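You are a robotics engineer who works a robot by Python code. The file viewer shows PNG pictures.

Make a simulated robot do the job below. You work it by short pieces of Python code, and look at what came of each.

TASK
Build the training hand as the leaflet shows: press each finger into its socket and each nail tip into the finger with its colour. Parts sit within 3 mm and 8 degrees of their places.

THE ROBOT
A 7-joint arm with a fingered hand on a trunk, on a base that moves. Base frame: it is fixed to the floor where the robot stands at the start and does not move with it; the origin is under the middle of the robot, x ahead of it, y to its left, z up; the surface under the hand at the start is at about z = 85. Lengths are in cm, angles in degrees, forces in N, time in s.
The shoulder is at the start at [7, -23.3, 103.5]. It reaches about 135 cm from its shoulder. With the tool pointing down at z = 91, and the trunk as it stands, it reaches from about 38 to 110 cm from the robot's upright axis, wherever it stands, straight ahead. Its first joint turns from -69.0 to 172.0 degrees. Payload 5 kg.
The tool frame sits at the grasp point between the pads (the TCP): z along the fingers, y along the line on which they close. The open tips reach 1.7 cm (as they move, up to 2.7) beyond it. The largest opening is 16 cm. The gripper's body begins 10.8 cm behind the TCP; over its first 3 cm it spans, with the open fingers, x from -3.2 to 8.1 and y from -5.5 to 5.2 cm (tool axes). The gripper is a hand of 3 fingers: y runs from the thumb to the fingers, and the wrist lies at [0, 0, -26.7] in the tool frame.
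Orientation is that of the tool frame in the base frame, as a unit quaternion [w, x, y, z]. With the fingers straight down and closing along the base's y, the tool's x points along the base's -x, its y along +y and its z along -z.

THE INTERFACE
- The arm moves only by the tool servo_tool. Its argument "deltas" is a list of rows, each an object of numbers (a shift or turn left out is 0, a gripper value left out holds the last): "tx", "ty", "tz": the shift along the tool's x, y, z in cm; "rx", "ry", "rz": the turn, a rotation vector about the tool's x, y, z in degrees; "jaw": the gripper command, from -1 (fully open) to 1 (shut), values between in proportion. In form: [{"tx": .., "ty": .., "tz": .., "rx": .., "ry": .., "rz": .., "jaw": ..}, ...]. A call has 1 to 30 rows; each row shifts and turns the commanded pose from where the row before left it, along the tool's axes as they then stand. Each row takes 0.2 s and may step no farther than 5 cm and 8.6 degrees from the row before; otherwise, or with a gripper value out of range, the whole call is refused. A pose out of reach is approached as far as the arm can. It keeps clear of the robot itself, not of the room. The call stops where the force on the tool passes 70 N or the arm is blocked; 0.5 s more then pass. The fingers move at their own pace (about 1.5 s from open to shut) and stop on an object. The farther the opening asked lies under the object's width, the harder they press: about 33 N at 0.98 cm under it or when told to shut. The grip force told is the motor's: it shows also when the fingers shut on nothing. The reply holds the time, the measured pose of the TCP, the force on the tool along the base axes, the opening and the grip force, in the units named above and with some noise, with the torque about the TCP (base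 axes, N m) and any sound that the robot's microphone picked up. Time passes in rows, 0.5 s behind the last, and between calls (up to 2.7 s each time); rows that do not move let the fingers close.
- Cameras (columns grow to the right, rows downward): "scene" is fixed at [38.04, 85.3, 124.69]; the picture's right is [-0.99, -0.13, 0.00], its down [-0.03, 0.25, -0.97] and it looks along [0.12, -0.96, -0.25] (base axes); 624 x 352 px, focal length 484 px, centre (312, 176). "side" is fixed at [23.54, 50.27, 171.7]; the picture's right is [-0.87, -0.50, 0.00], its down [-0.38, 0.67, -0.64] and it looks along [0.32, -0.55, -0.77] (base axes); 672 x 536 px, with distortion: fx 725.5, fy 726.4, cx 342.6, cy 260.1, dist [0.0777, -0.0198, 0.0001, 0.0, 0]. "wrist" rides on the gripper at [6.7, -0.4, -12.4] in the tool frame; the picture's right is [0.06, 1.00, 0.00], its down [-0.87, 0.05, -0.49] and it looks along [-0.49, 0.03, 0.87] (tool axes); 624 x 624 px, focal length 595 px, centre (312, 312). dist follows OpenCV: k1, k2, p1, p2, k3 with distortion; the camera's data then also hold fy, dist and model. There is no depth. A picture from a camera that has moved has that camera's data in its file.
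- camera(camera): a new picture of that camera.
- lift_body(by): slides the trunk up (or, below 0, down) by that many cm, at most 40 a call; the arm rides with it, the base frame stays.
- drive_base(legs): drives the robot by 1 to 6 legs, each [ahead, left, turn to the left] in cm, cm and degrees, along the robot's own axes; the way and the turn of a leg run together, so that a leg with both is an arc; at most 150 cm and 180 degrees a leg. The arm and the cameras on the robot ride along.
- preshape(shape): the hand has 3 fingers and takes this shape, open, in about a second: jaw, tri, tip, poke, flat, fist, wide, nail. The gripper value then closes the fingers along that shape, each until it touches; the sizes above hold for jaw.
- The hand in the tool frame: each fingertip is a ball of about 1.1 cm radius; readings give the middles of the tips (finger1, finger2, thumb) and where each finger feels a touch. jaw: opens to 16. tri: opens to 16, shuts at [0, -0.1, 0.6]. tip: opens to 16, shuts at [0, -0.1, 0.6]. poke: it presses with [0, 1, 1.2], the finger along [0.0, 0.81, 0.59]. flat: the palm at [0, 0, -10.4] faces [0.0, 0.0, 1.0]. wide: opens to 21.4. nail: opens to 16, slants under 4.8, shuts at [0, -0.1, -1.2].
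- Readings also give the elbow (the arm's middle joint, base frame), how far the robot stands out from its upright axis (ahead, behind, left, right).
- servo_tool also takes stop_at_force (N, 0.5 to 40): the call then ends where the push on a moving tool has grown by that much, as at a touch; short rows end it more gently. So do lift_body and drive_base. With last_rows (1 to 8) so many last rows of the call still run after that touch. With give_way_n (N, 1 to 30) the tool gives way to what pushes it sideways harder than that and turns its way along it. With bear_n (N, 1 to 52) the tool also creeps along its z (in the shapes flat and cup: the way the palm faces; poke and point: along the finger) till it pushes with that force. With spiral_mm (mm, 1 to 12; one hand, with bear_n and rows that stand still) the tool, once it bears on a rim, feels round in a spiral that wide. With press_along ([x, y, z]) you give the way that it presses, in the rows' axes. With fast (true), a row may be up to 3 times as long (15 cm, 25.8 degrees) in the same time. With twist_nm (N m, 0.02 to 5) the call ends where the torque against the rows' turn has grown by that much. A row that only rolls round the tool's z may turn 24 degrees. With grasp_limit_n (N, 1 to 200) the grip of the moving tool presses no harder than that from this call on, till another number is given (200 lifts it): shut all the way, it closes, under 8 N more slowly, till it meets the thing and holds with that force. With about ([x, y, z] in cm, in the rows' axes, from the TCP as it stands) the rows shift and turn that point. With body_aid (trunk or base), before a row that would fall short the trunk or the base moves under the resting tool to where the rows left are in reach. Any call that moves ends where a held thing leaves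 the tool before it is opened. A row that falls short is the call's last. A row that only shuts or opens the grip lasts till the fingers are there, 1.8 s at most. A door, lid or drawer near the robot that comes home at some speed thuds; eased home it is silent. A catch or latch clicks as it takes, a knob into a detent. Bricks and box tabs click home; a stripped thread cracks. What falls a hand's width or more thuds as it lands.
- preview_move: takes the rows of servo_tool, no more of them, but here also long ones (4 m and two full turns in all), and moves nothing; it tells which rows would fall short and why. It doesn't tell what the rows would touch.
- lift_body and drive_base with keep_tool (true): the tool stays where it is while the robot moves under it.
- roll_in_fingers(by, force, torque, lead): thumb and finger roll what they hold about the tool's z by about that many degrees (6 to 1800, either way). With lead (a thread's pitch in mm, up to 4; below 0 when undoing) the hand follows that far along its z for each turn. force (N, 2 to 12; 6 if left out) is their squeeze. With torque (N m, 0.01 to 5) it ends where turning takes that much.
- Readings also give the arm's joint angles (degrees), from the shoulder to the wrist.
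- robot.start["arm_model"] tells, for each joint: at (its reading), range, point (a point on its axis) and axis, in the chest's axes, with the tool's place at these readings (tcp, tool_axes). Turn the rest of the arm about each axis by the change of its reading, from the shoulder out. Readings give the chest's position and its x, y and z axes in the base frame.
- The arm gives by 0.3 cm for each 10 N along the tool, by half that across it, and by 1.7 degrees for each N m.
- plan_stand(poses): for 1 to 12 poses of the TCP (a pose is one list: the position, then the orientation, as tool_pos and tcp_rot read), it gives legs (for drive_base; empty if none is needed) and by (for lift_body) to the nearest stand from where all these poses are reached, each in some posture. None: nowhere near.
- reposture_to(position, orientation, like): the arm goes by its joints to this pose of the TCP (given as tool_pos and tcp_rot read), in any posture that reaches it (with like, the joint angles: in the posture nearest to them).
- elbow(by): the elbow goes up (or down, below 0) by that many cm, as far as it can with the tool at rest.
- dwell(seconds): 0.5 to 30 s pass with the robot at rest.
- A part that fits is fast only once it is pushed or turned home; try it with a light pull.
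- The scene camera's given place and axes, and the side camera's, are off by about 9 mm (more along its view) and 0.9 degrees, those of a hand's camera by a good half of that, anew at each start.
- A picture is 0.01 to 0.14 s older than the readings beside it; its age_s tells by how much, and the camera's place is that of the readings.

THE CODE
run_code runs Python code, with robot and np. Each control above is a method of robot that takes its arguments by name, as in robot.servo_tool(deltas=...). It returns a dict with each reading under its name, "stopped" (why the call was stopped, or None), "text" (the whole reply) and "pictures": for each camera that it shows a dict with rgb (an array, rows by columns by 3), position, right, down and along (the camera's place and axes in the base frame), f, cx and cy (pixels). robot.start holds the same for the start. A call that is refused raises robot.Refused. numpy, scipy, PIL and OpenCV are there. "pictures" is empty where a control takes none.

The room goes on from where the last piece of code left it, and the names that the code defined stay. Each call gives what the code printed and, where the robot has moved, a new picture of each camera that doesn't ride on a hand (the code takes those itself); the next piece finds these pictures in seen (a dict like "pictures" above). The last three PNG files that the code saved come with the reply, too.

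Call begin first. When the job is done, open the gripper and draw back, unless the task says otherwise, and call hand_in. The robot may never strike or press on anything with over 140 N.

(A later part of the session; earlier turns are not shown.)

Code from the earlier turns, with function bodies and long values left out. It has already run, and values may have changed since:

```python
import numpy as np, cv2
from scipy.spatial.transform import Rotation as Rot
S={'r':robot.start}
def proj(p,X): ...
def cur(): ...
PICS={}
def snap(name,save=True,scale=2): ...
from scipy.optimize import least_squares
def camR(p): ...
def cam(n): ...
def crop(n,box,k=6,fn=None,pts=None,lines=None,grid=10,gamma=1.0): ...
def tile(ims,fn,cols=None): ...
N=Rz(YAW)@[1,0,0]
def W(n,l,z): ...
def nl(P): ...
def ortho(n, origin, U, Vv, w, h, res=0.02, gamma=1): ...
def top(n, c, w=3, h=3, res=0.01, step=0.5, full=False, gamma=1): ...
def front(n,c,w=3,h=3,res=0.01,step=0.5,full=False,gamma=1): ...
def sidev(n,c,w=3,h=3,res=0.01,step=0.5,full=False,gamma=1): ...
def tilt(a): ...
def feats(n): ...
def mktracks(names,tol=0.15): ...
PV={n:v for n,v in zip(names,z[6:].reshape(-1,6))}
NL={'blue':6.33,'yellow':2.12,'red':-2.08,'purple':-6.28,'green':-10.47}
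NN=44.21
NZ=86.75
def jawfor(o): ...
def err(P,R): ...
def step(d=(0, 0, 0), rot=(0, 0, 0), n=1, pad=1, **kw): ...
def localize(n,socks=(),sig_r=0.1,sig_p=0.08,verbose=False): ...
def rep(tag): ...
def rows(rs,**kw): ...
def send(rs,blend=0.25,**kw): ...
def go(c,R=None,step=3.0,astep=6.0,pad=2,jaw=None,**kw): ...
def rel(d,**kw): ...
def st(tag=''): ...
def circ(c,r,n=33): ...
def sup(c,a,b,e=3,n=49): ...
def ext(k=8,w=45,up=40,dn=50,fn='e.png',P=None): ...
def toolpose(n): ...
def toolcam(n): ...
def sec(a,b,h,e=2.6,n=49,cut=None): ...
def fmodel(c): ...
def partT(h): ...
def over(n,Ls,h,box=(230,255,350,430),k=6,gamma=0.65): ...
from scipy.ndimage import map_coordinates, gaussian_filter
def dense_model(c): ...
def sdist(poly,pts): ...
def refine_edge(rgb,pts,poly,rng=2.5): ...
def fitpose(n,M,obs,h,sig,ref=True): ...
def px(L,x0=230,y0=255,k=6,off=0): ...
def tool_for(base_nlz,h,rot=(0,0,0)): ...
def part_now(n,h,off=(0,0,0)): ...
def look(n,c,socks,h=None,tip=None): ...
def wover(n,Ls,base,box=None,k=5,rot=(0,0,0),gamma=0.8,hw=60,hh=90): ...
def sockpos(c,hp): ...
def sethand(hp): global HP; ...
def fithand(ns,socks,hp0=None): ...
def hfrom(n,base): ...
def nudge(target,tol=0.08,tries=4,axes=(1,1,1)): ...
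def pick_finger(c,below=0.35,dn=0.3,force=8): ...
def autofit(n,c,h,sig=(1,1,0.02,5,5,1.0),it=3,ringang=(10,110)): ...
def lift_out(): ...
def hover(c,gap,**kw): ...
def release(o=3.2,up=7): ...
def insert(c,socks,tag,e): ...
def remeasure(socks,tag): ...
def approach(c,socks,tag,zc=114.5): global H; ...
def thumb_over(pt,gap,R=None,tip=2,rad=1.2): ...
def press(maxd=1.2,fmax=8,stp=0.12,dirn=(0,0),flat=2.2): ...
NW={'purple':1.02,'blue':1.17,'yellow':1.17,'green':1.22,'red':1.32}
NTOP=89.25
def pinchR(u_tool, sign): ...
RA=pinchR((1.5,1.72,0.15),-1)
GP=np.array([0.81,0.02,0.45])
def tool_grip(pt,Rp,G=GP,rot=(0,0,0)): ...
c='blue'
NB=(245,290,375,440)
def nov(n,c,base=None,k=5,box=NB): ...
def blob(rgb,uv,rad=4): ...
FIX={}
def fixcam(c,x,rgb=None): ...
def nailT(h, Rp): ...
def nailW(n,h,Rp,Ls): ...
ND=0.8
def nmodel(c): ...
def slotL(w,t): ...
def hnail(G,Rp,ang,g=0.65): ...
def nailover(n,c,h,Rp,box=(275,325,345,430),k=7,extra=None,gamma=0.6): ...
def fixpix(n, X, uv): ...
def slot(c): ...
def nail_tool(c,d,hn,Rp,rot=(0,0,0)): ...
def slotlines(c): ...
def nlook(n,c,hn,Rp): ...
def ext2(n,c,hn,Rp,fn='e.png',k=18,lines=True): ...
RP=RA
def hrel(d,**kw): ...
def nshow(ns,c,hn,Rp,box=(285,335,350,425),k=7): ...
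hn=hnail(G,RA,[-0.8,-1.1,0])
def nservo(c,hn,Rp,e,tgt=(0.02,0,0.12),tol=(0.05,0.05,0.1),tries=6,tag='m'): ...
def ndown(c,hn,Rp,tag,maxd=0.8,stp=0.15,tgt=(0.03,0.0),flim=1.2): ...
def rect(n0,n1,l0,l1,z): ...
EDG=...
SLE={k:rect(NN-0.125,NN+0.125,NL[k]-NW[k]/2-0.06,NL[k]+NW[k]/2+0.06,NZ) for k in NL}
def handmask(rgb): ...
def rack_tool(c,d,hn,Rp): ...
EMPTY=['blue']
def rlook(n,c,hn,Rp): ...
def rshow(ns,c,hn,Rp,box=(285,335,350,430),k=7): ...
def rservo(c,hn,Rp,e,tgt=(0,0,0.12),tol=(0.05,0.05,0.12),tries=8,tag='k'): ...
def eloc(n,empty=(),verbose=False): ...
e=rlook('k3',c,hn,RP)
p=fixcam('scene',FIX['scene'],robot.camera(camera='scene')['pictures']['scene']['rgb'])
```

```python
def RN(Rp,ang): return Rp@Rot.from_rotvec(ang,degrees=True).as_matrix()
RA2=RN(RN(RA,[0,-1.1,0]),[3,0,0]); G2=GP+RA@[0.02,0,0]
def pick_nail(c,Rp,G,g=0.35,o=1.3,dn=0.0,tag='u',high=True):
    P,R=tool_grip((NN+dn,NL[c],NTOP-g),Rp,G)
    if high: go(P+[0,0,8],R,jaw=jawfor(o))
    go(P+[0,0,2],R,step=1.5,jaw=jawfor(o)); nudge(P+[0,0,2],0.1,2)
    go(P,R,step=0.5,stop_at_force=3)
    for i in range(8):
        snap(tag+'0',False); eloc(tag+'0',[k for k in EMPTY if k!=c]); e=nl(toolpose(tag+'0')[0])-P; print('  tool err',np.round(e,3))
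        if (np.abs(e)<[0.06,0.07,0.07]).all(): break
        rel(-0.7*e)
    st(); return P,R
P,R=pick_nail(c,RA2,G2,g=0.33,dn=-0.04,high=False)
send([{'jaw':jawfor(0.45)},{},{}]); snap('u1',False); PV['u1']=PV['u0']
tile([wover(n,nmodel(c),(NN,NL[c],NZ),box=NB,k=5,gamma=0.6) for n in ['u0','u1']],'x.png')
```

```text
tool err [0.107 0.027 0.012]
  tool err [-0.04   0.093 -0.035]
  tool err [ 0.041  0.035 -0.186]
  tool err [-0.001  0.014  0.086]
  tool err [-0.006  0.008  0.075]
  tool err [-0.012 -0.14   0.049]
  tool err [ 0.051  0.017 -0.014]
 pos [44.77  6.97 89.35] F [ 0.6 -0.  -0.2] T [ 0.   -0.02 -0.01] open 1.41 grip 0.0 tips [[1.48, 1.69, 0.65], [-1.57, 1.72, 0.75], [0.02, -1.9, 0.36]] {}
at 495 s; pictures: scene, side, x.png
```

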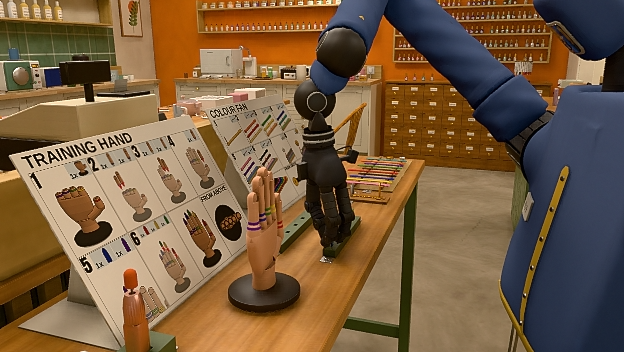

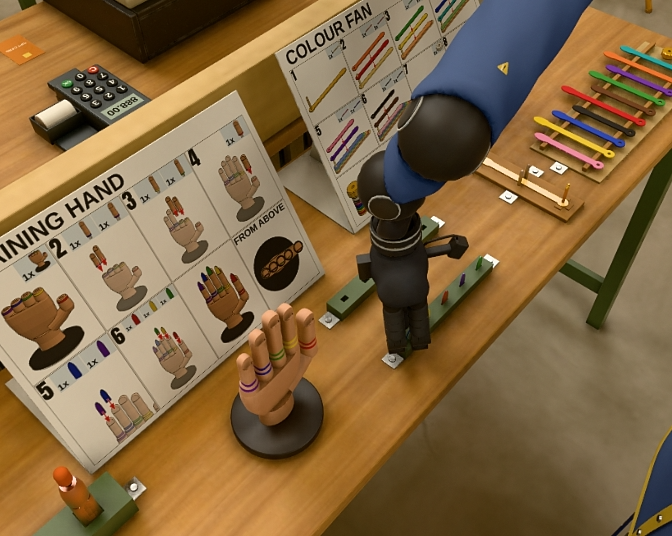

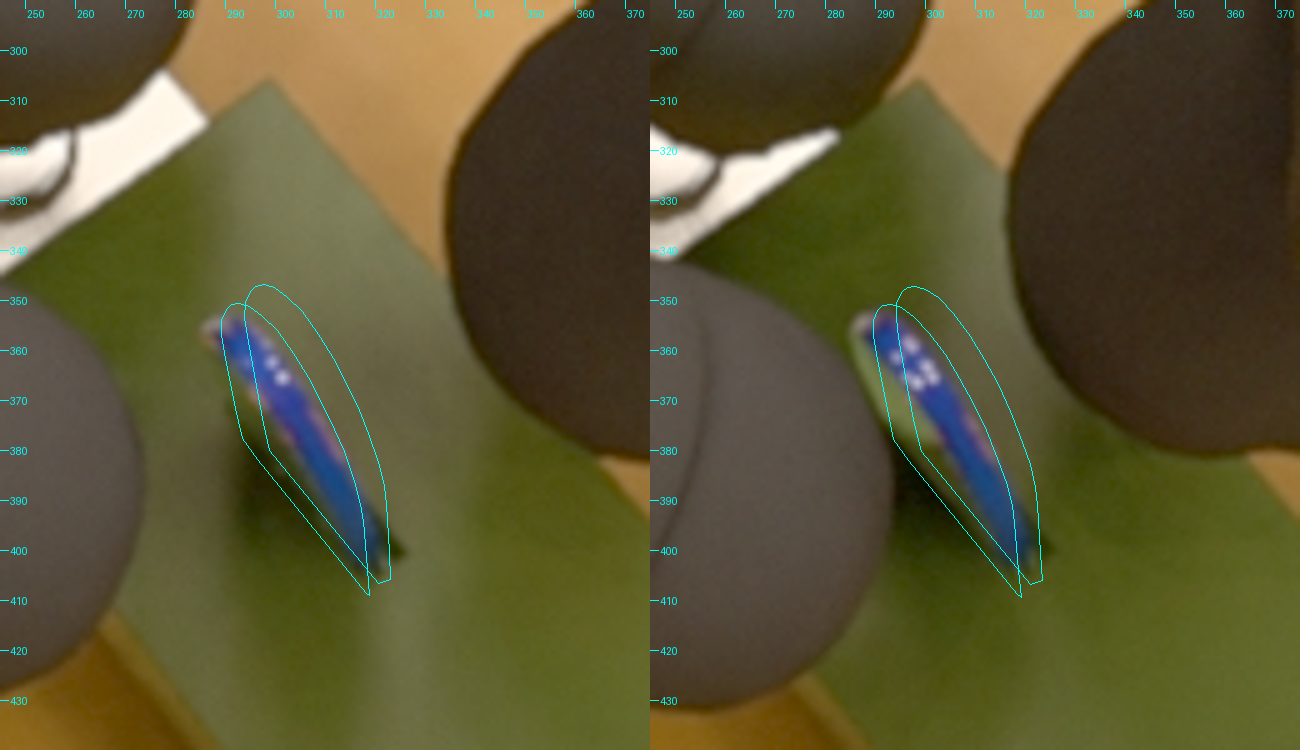

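```python
import inspect
send([{'jaw':1.0},{},{},{}],grasp_limit_n=5); st()
print(S['r']['text'])
snap('v0',False); eloc('v0',[])
rel((0,0,0.5),step=0.25,pad=3); st()
snap('v1',False); eloc('v1',[])
RP=RA2; hn=hnail(G2,RA2,[0,0,0],g=0.33)
tile([nailover('v0',c,hn,RP),crop('v0',(275,325,345,430),7,gamma=0.6),nailover('v1',c,hn,RP),crop('v1',(275,325,345,430),7,gamma=0.6)],'x.png')
for n in ['v0','v1']:
    print(nl(nailW(n,hn,RP,[np.array([[0,0,-ND]])])[0][0]))
```

```text
 pos [44.77  6.97 89.34] F [ 0.1  0.1 -0.1] T [-0.02  0.02 -0.01] open 0.01 grip 4.8 tips [[1.48, 0.74, 0.61], [-1.5, 0.62, 0.5], [0.01, -0.78, 0.37]] {'touch': [[0.86, 0.02, 0.49], None, [0.08, -0.12, 0.49]]}
t: 496.6
tool_pos: [45.24, -2.53, 89.34]
tcp_rot: [-0.05, -0.314, 0.948, 0.0]
ft_force: [0.8, -1.0, 0.3]
mean force: [0.13, 0.04, -0.1]
wrist_torque: [-0.02, 0.02, -0.01]
opening: 0.01
finger_force: 4.8
shape: tip
fingertips: [[1.48, 0.74, 0.61], [-1.5, 0.62, 0.5], [0.01, -0.78, 0.37]]
touch: [[0.86, 0.02, 0.49], -, [0.08, -0.12, 0.49]]
joint angles: [137.7, 21.2, -117.3, 126.5, -57.8, 36.4, 66.5]
elbow: [36.37, -40.34, 142.04]
joints allow a turn about the tool's z of: [110.0, -240.0]
trunk travel left (down, up): [-42.6, 51.4]
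robot x, y, heading: [-7.75, 0.16, 0.1]
stands out: [61.6, 28.0, 28.0, 49.9]
chest position: [-7.66, -0.33, 103.62]
chest axes: [[1.0, 0.0001, -0.0037], [-0.0001, 1.0, 0.0026], [0.0037, -0.0026, 1.0]]
 pos [44.71  6.98 89.72] F [-0.1  0.5  0. ] T [ 0.03 -0.   -0.02] open 0.01 grip 5.6 tips [[1.48, 0.74, 0.61], [-1.5, 0.62, 0.5], [0.01, -0.78, 0.37]] {'touch': [[0.9, 0.05, 0.51], None, [0.03, -0.1, 0.45]]}
[44.19635853  6.2936185  85.9408169 ]
[44.18511913  6.31408542 86.33252165]
at 498 s; pictures: scene, side, x.png
```

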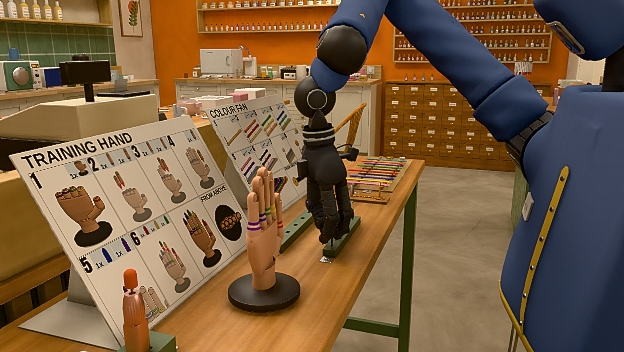

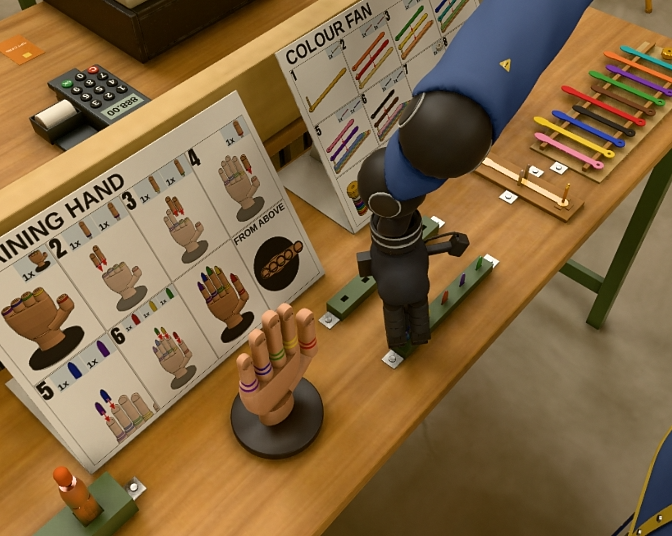

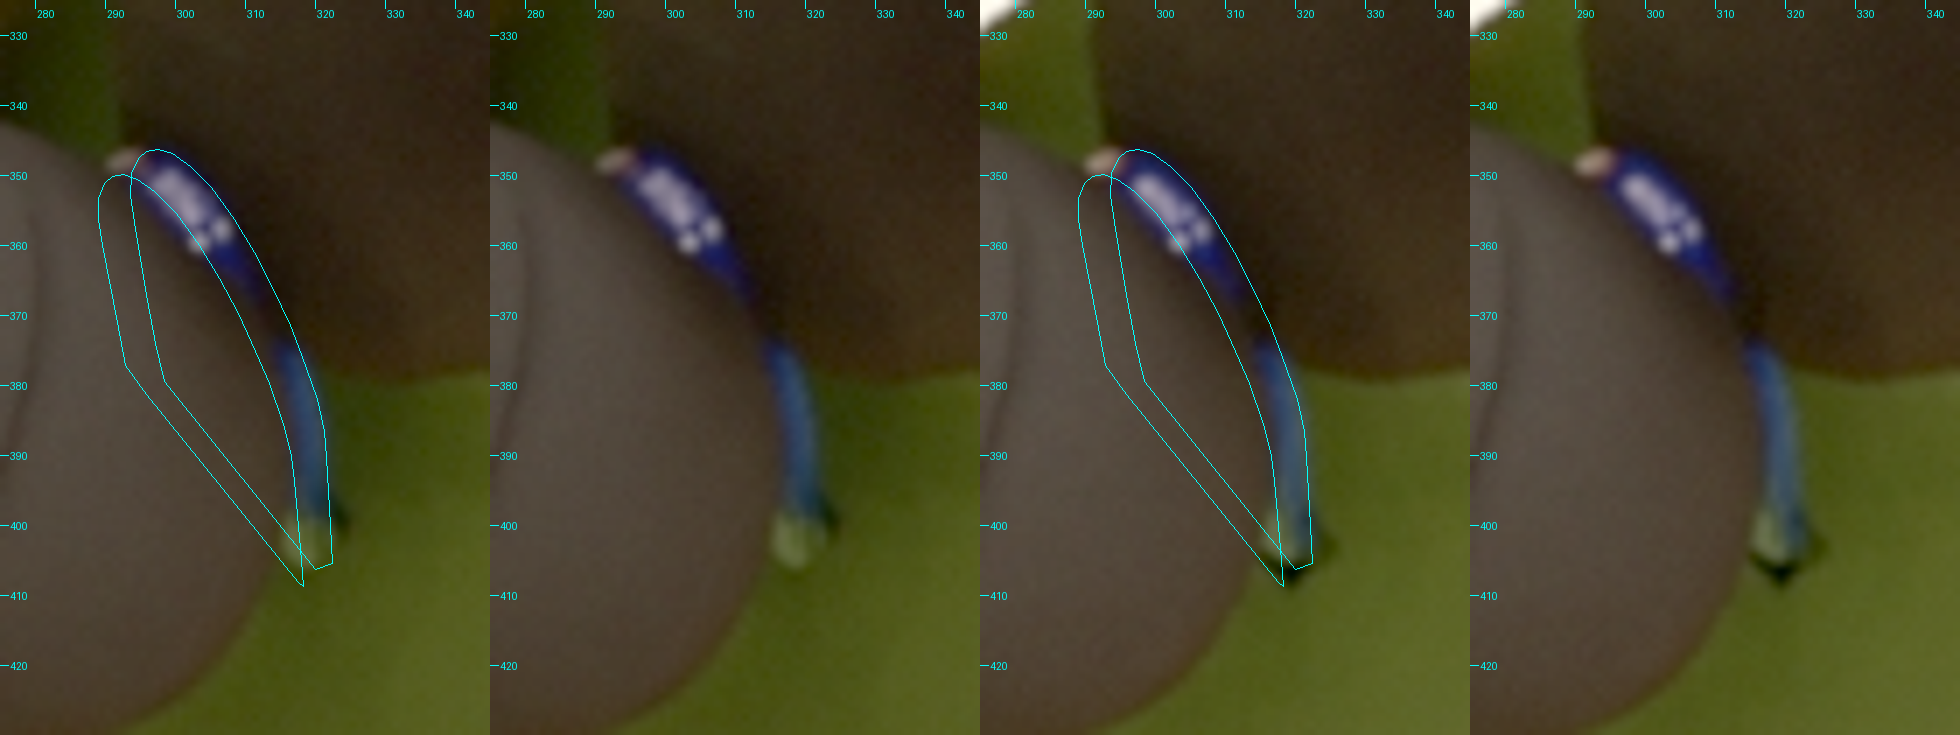

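```python
rel((0,0,1.0),step=0.3,pad=3); st(); snap('v2',False); eloc('v2',['blue'])
rel((0,0,5),step=1.0,pad=3); st(); snap('v3',False)
tile([nailover('v2',c,hn,RP),crop('v2',(275,325,345,430),7,gamma=0.6),nailover('v3',c,hn,RP),crop('v3',(275,325,345,430),7,gamma=0.6)],'x.png')
P,R=nail_tool(c,(-0.15,0,3.5),hn,RP,(0,-1.5,0)); print(P, nl(cur()[0]))
```

```text
pos [44.76  7.   90.83] F [ 0.1  0.1 -0. ] T [0.01 0.02 0.02] open 0.01 grip 5.1 tips [[1.48, 0.74, 0.61], [-1.5, 0.62, 0.5], [0.01, -0.78, 0.37]] {'touch': [[0.89, 0.14, 0.48], None, [0.1, -0.05, 0.52]]}
 pos [44.8   7.08 95.79] F [ 0.1 -0.   0.1] T [ 0.01 -0.03 -0.01] open 0.01 grip 5.2 tips [[1.48, 0.74, 0.61], [-1.5, 0.62, 0.5], [0.01, -0.78, 0.37]] {'touch': [[0.95, 0.14, 0.47], None, [0.01, -0.12, 0.52]]}
[ 49.61977114  27.85643705 111.40400129] [44.79937013  7.07851932 95.79      ]
at 501 s; pictures: scene, side, x.png
```

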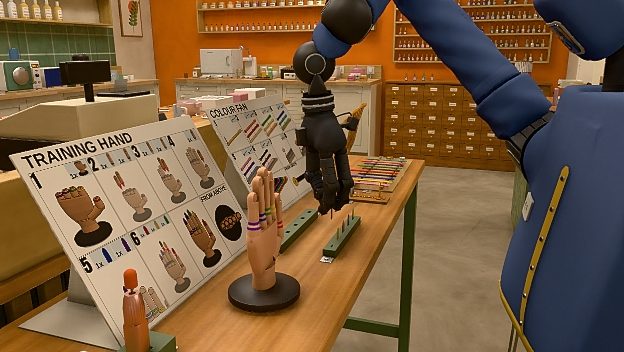

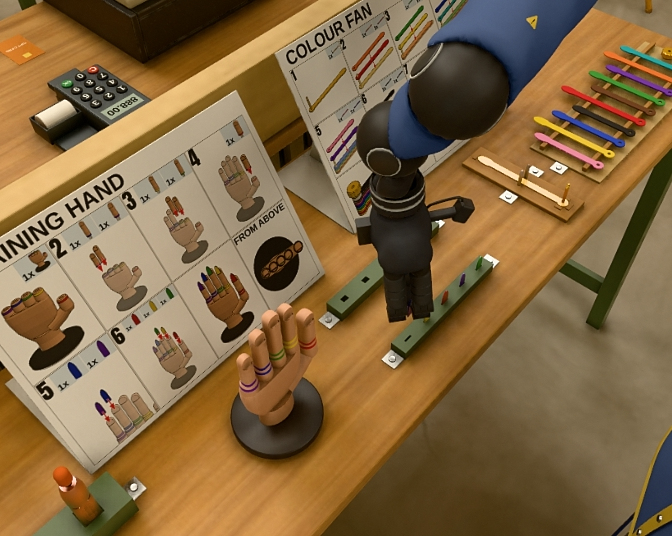

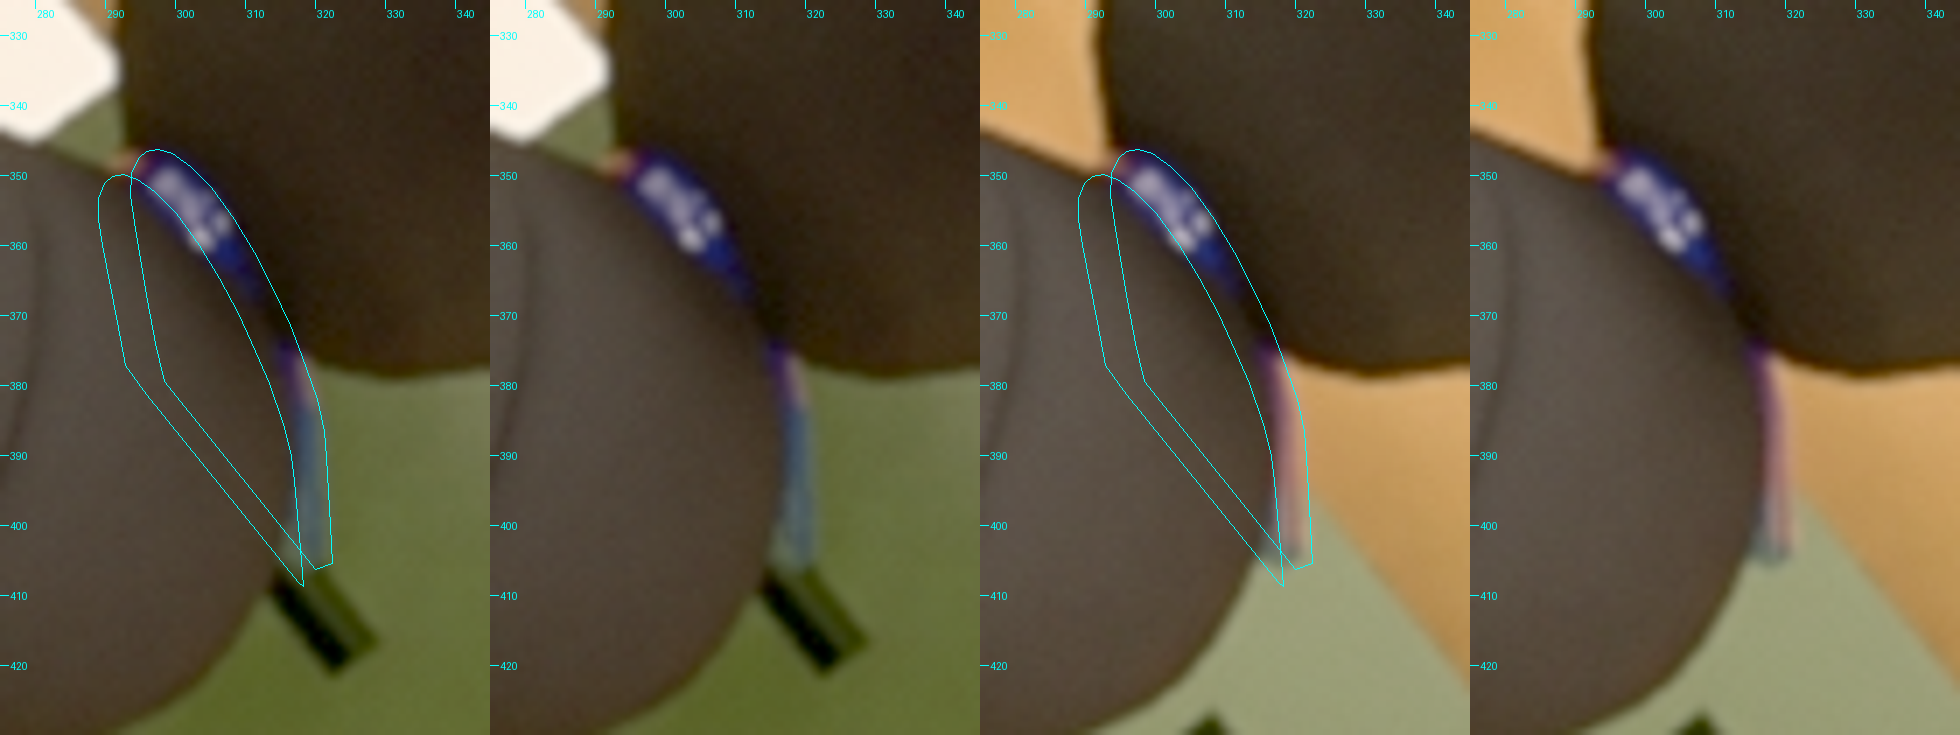

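```python
def hshift(n,c,hn,Rp,duv,g=0.33):
    # rotate nail about the grip point so that the foot shifts by duv px
    p,R=nailT(hn,Rp); G=p+R@[0,0,2.5-g]
    def foot(h): return proj(cam(n),nailW(n,h,Rp,[np.array([[0,-NW[c]/2,-ND]])])[0][0])
    u0=foot(hn)
    s=least_squares(lambda a:foot(hnail(G,Rp,hn[3:]+np.r_[a,0],g))-u0-np.array(duv),[0,0]); print('hshift',s.x)
    return hnail(G,Rp,hn[3:]+np.r_[s.x,0],g)
hn=hshift('v3',c,hn,RP,(-1.2,-0.8))
p0=nl(cur()[0]); go([p0[0],p0[1],112.5],step=2.5)
P,R=nail_tool(c,(-0.15,0,3.5),hn,RP,(0,-1.5,0))
go([P[0],P[1],112.5],R,step=2.5); go(P,R,step=0.6); st()
e=nlook('m0',c,hn,RP)
nshow(['m0'],c,hn,RP,box=(260,325,380,450),k=7)
ext2('m0',c,hn,RP)
```

```text
hshift [0.78865922 0.21432313]
 pos [ 49.64  27.9  111.5 ] F [0.2 0.2 0.5] T [-0.01 -0.01  0.01] open 0.01 grip 4.9 tips [[1.39, 0.6, 0.64], [-1.5, 0.62, 0.5], [0.01, -0.78, 0.37]] {'touch': [[0.82, -0.07, 0.45], None, [0.18, -0.08, 0.47]]}
  m0 foot-slot [-0.184  0.071  3.59 ] nf 49 [-0.02  0.05  0.01  0.07 -0.03 -0.08]
at 506 s; pictures: scene, side, x.png, e.png
```

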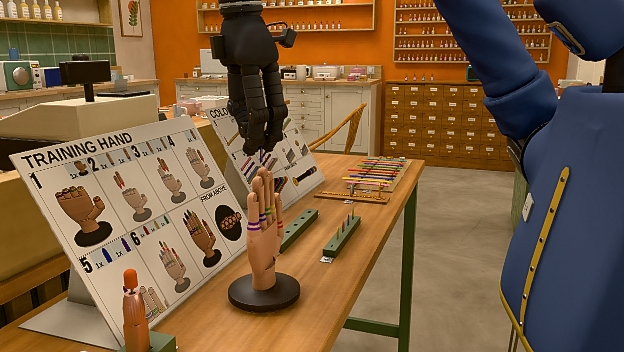

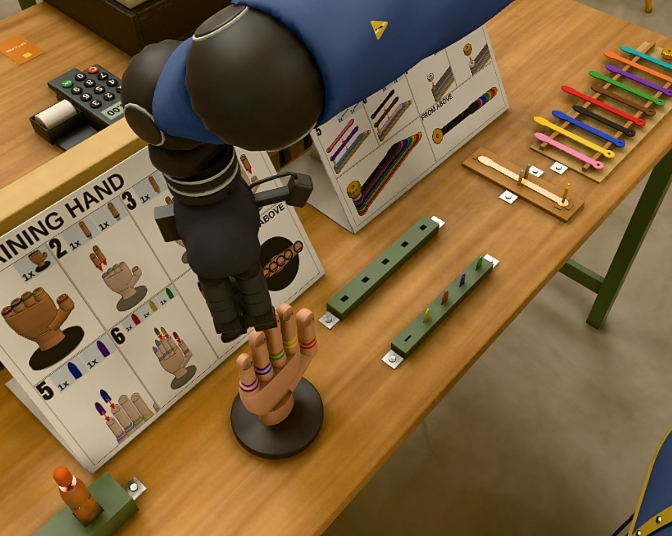

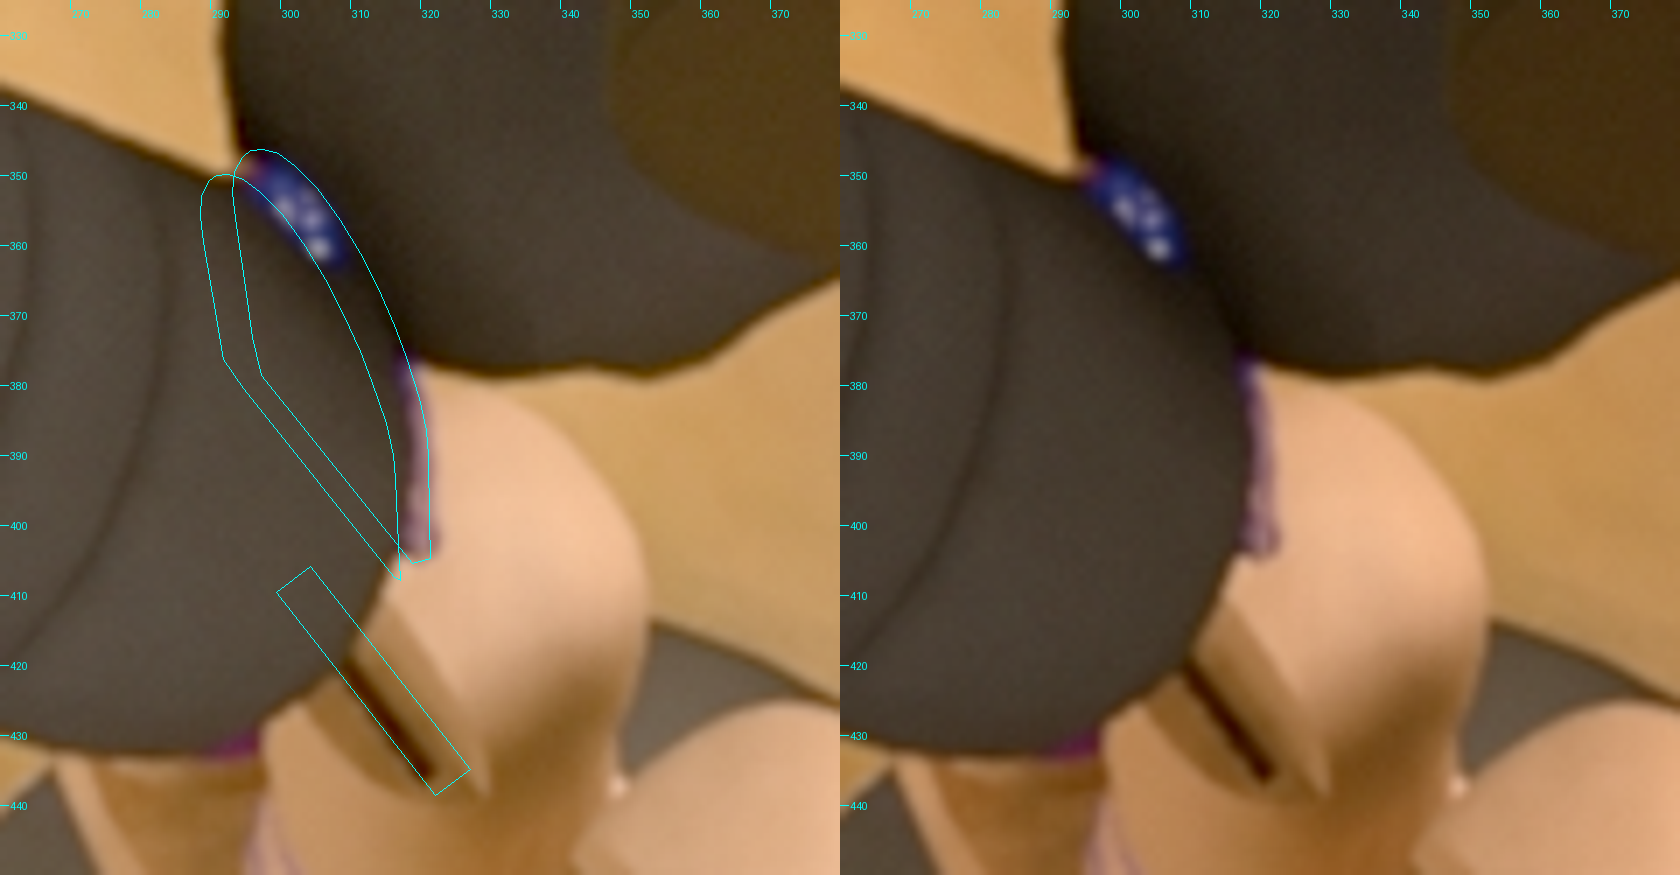

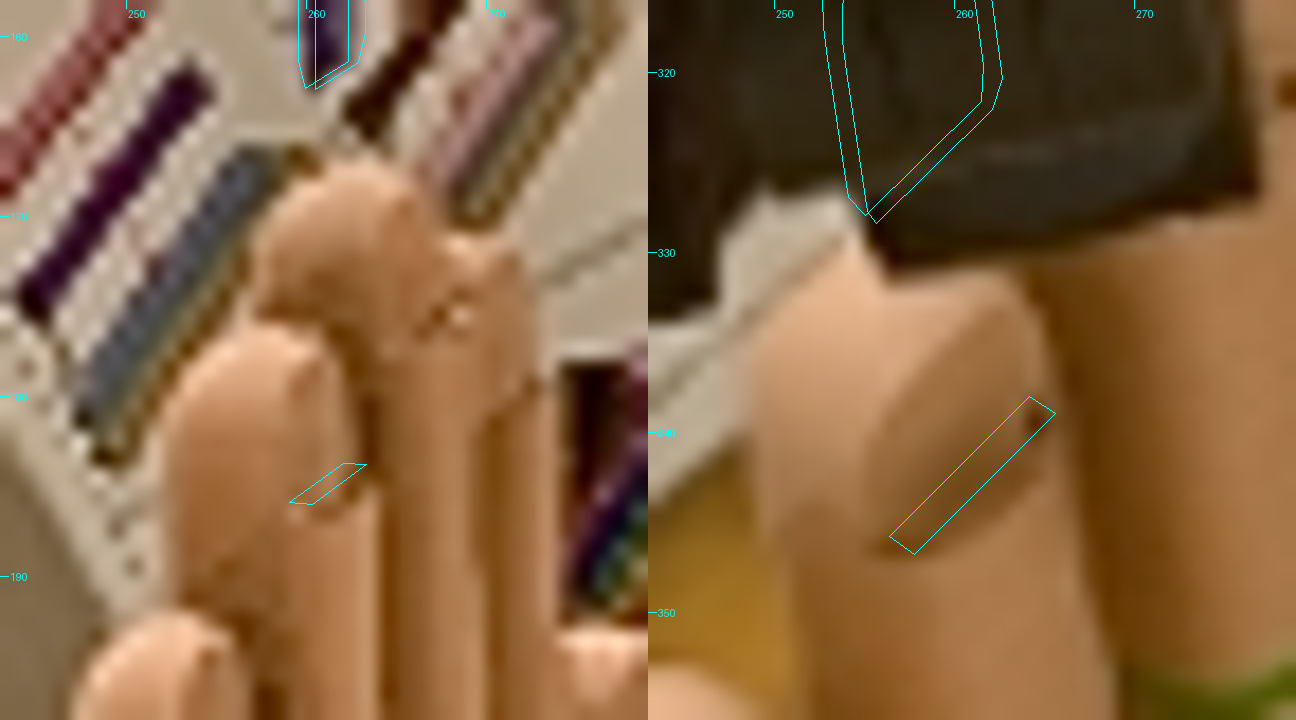

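```python
hn=hshift('m0',c,hn,RP,(1.5,-1.0))
e=nlook('m0',c,hn,RP)
hrel(np.array([-0.2,0,1.6])-e,step=0.5,stop_at_force=3); e=nlook('m1',c,hn,RP)
hrel(np.array([-0.12,0,0.7])-e,step=0.3,pad=3); st(); e=nlook('m2',c,hn,RP)
nshow(['m1','m2'],c,hn,RP,box=(280,335,355,435),k=7)
ext2('m2',c,hn,RP,lines=False)
```

```text
hshift [-0.07387985 -0.98300059]
  m0 foot-slot [-0.133  0.065  3.592] nf 48 [-0.02  0.05  0.01  0.07 -0.04 -0.08]
  m1 foot-slot [-0.16  -0.02   1.531] nf 53 [ 0.03  0.07  0.    0.03 -0.02 -0.  ]
 pos [ 49.65  27.88 108.72] F [ 0.2  0.1 -0.2] T [-0.02 -0.   -0.03] open 0.01 grip 5.1 tips [[1.39, 0.6, 0.64], [-1.5, 0.62, 0.5], [0.01, -0.78, 0.37]] {'touch': [[0.98, -0.02, 0.49], None, [0.17, -0.1, 0.52]]}
  m2 foot-slot [-0.128  0.037  0.791] nf 49 [-0.09  0.03  0.13 -0.09 -0.06 -0.  ]
at 509 s; pictures: scene, side, x.png, e.png
```

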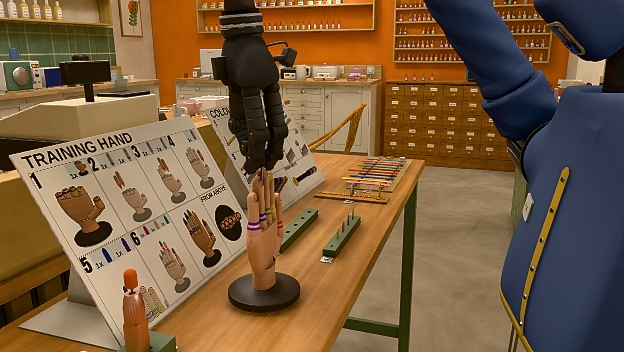

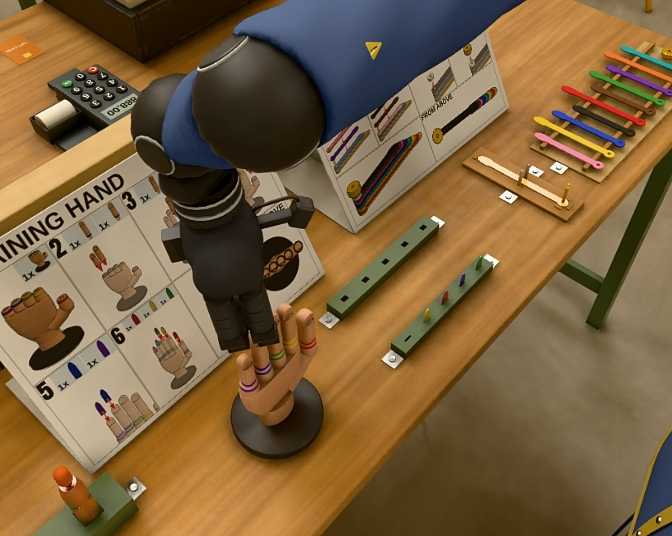

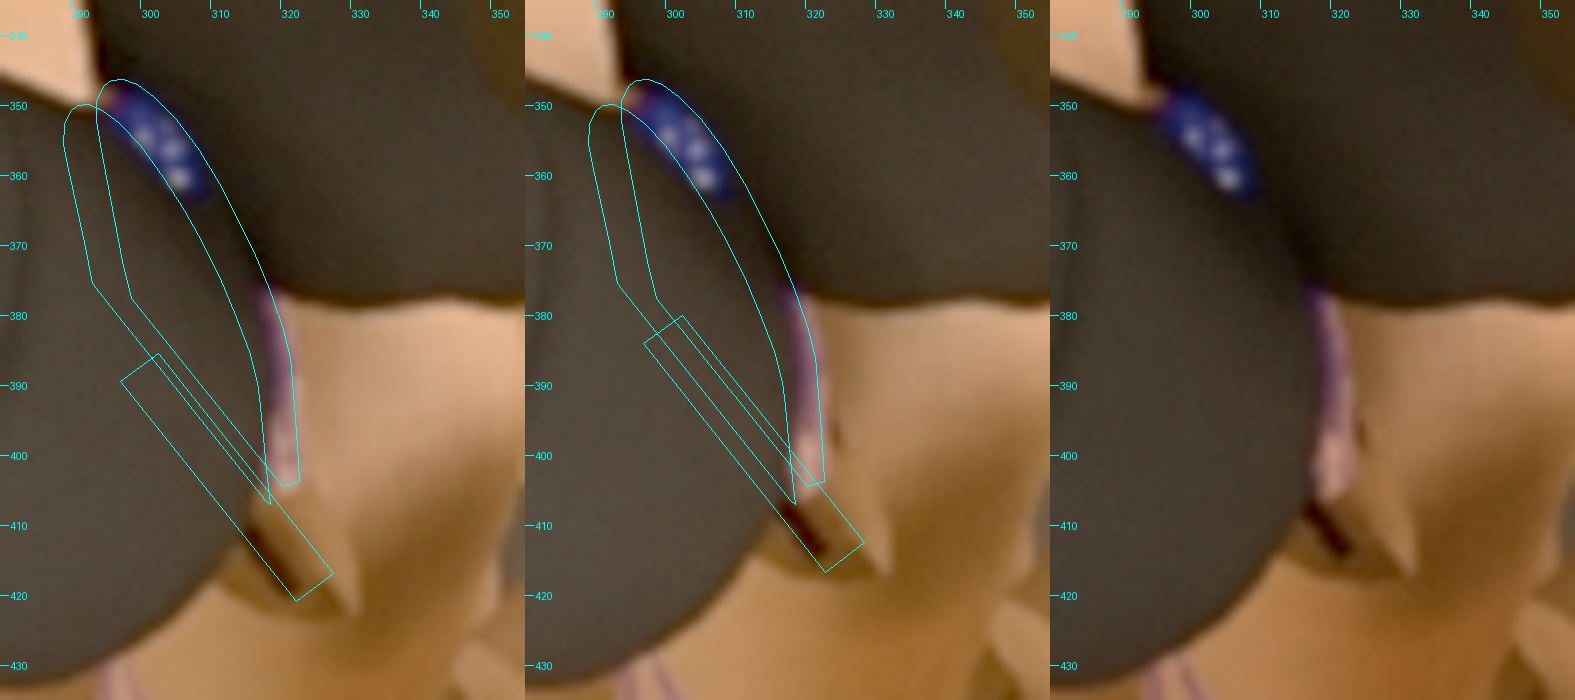

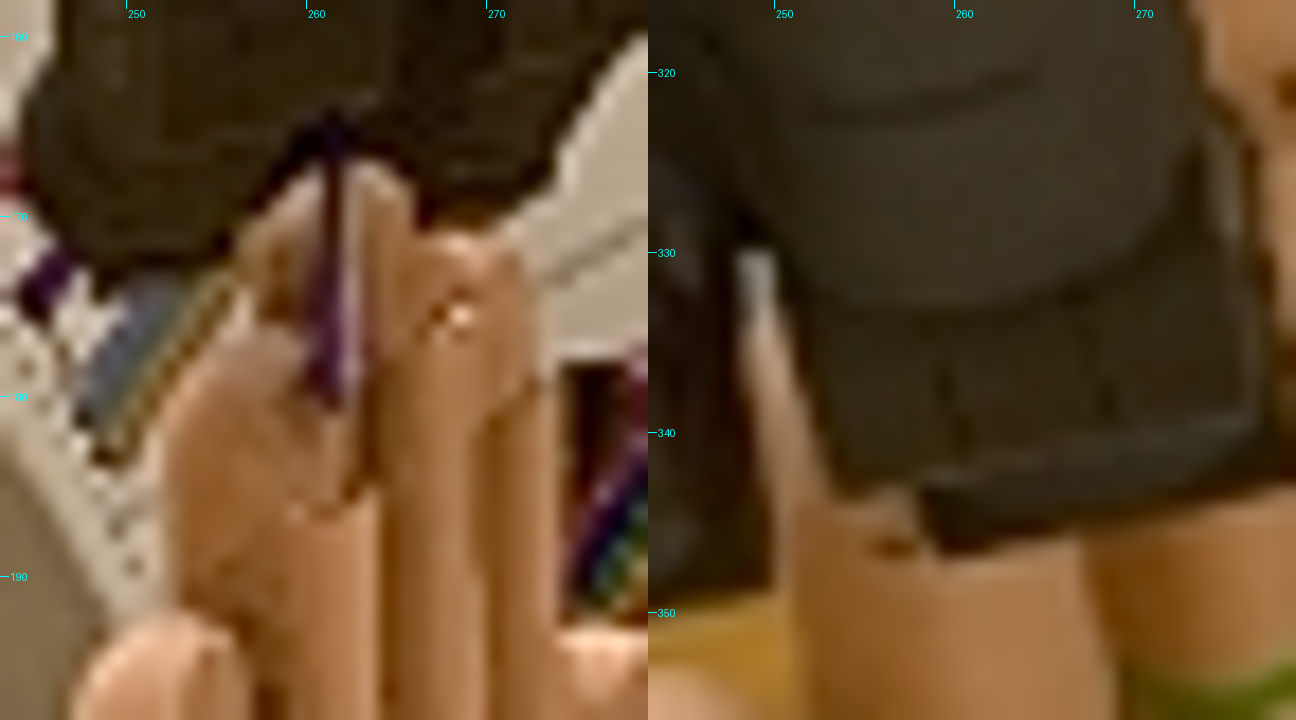

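```python
e=nservo(c,hn,RP,e,tgt=(0.02,0,0.15),tag='m3'); send([{},{},{}]); st()
nshow(['m3'],c,hn,RP,box=(295,365,345,425),k=12)
ext2('m3',c,hn,RP,lines=False)
```

```text
m3 foot-slot [-0.032 -0.051  0.202] nf 61 [-0.02 -0.01  0.1  -0.05  0.02 -0.01]
  m3 foot-slot [ 0.06  -0.056  0.097] nf 62 [ 0.01  0.06  0.13  0.03 -0.02  0.06]
  m3 foot-slot [0.04  0.039 0.124] nf 59 [0.05 0.04 0.02 0.02 0.06 0.02]
 pos [ 49.82  27.83 108.02] F [-0.1 -0.1  0.2] T [-0.02 -0.    0.02] open 0.01 grip 4.7 tips [[1.39, 0.6, 0.64], [-1.5, 0.62, 0.5], [0.01, -0.78, 0.37]] {'touch': [[0.89, 0.0, 0.44], None, [0.24, -0.1, 0.49]]}
at 512 s; pictures: scene, side, x.png, e.png
```

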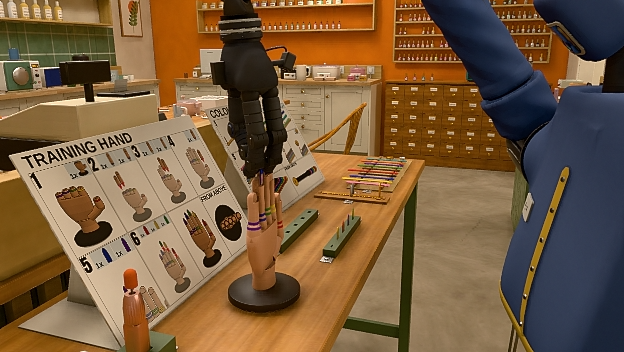

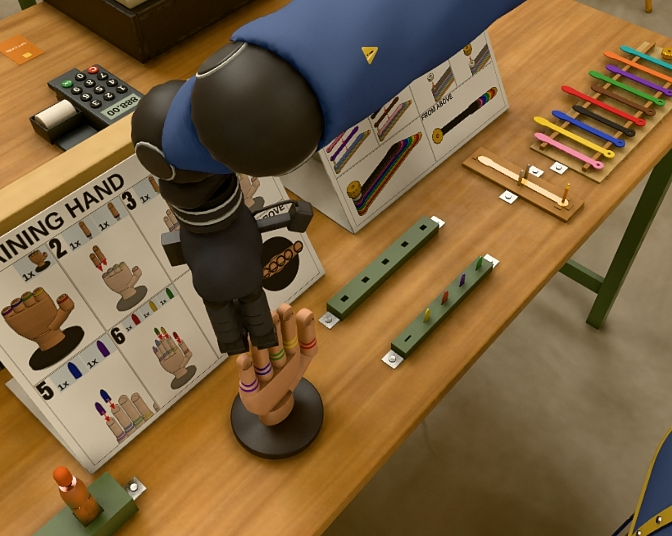

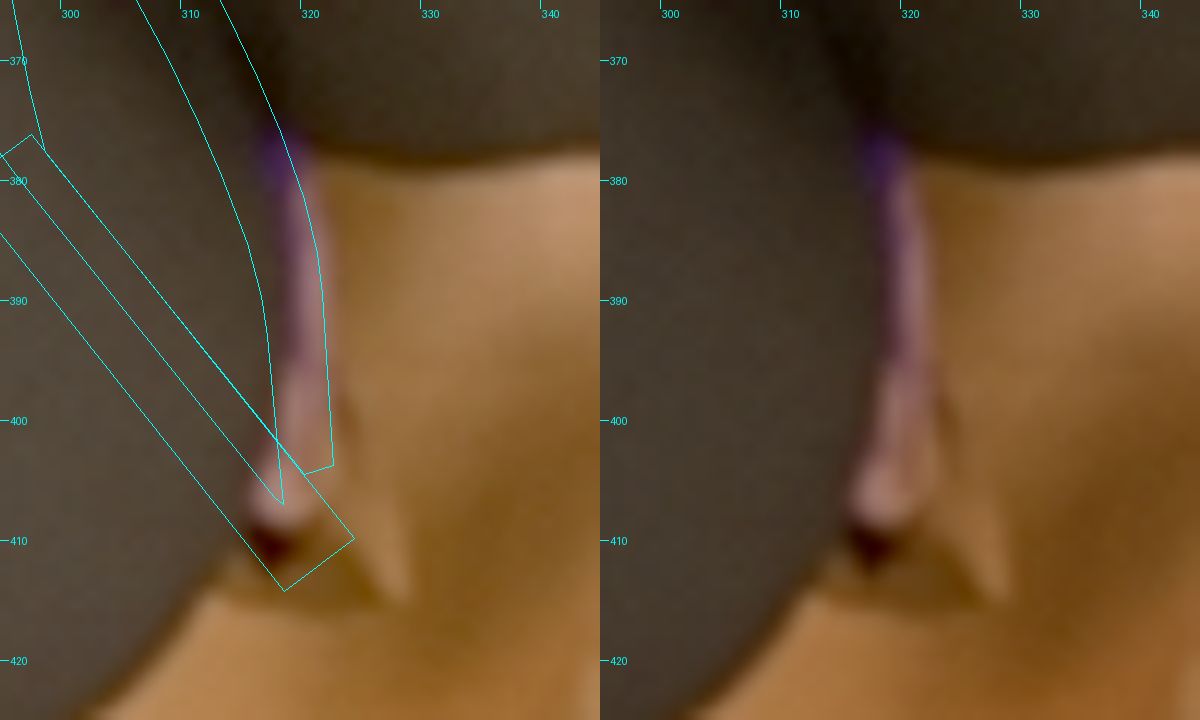

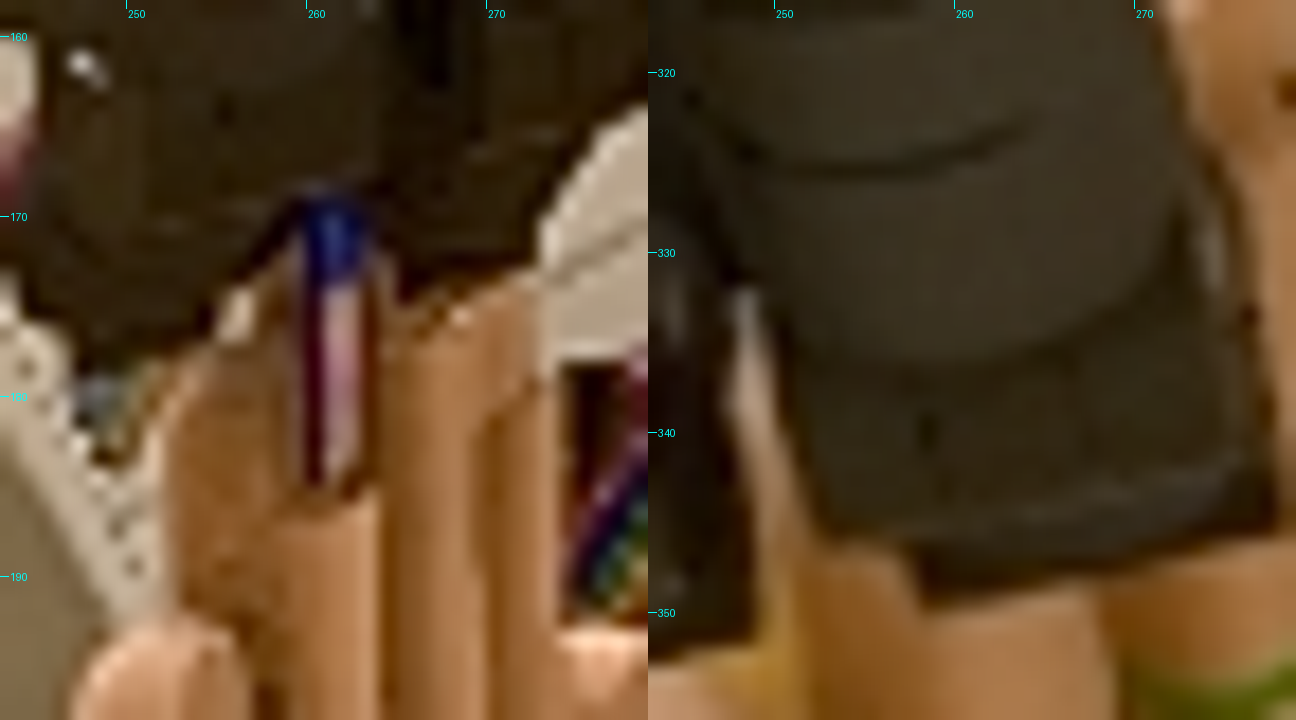

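```python
ns,e=ndown(c,hn,RP,'d',maxd=0.48,stp=0.12,tgt=(0.03,0.0))
nshow(ns,c,hn,RP,box=(300,370,340,420),k=10)
ext2(ns[-1],c,hn,RP,lines=False)
```

```text
pos [ 49.82  27.83 108.02] F [ 0.  -0.5  0.4] T [ 0.02 -0.03  0.01] open 0.01 grip 4.8 tips [[1.39, 0.6, 0.64], [-1.5, 0.62, 0.5], [0.01, -0.78, 0.37]] {'touch': [[0.96, 0.02, 0.48], None, [0.21, -0.02, 0.52]]}
  d0 foot-slot [0.041 0.029 0.142] nf 60 [0.04 0.03 0.03 0.03 0.05 0.04]
 pos [ 49.64  27.88 107.8 ] F [ 0.2 -0.2  0.1] T [ 0.   -0.01  0.01] open 0.01 grip 5.0 tips [[1.39, 0.6, 0.64], [-1.5, 0.62, 0.5], [0.01, -0.78, 0.37]] {'touch': [[0.83, -0.05, 0.49], None, [0.18, -0.14, 0.55]]}
  d1 foot-slot [-0.041  0.002 -0.067] nf 64 [ 0.02  0.06 -0.02 -0.01 -0.03  0.1 ]
 pos [ 49.91  27.82 107.53] F [ 0.   0.2 -0.4] T [-0.   -0.03 -0.01] open 0.01 grip 4.9 tips [[1.39, 0.6, 0.64], [-1.5, 0.62, 0.5], [0.01, -0.78, 0.37]] {'touch': [[0.92, -0.02, 0.5], None, [0.17, -0.06, 0.53]]}
  d2 foot-slot [-0.026  0.017 -0.212] nf 54 [-0.03 -0.01  0.03  0.02  0.01  0.04]
 pos [ 49.74  27.83 107.56] F [-0.  -0.2  1.2] T [0.   0.03 0.02] open 0.01 grip 4.9 tips [[1.39, 0.6, 0.64], [-1.5, 0.62, 0.5], [0.01, -0.78, 0.37]] {'touch': [[0.84, 0.0, 0.51], None, [0.2, -0.13, 0.55]]}
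  d3 foot-slot [ 0.061  0.003 -0.267] nf 54 [-0.02  0.05  0.04 -0.02 -0.02 -0.04]
at 517 s; pictures: scene, side, x.png, e.png
```

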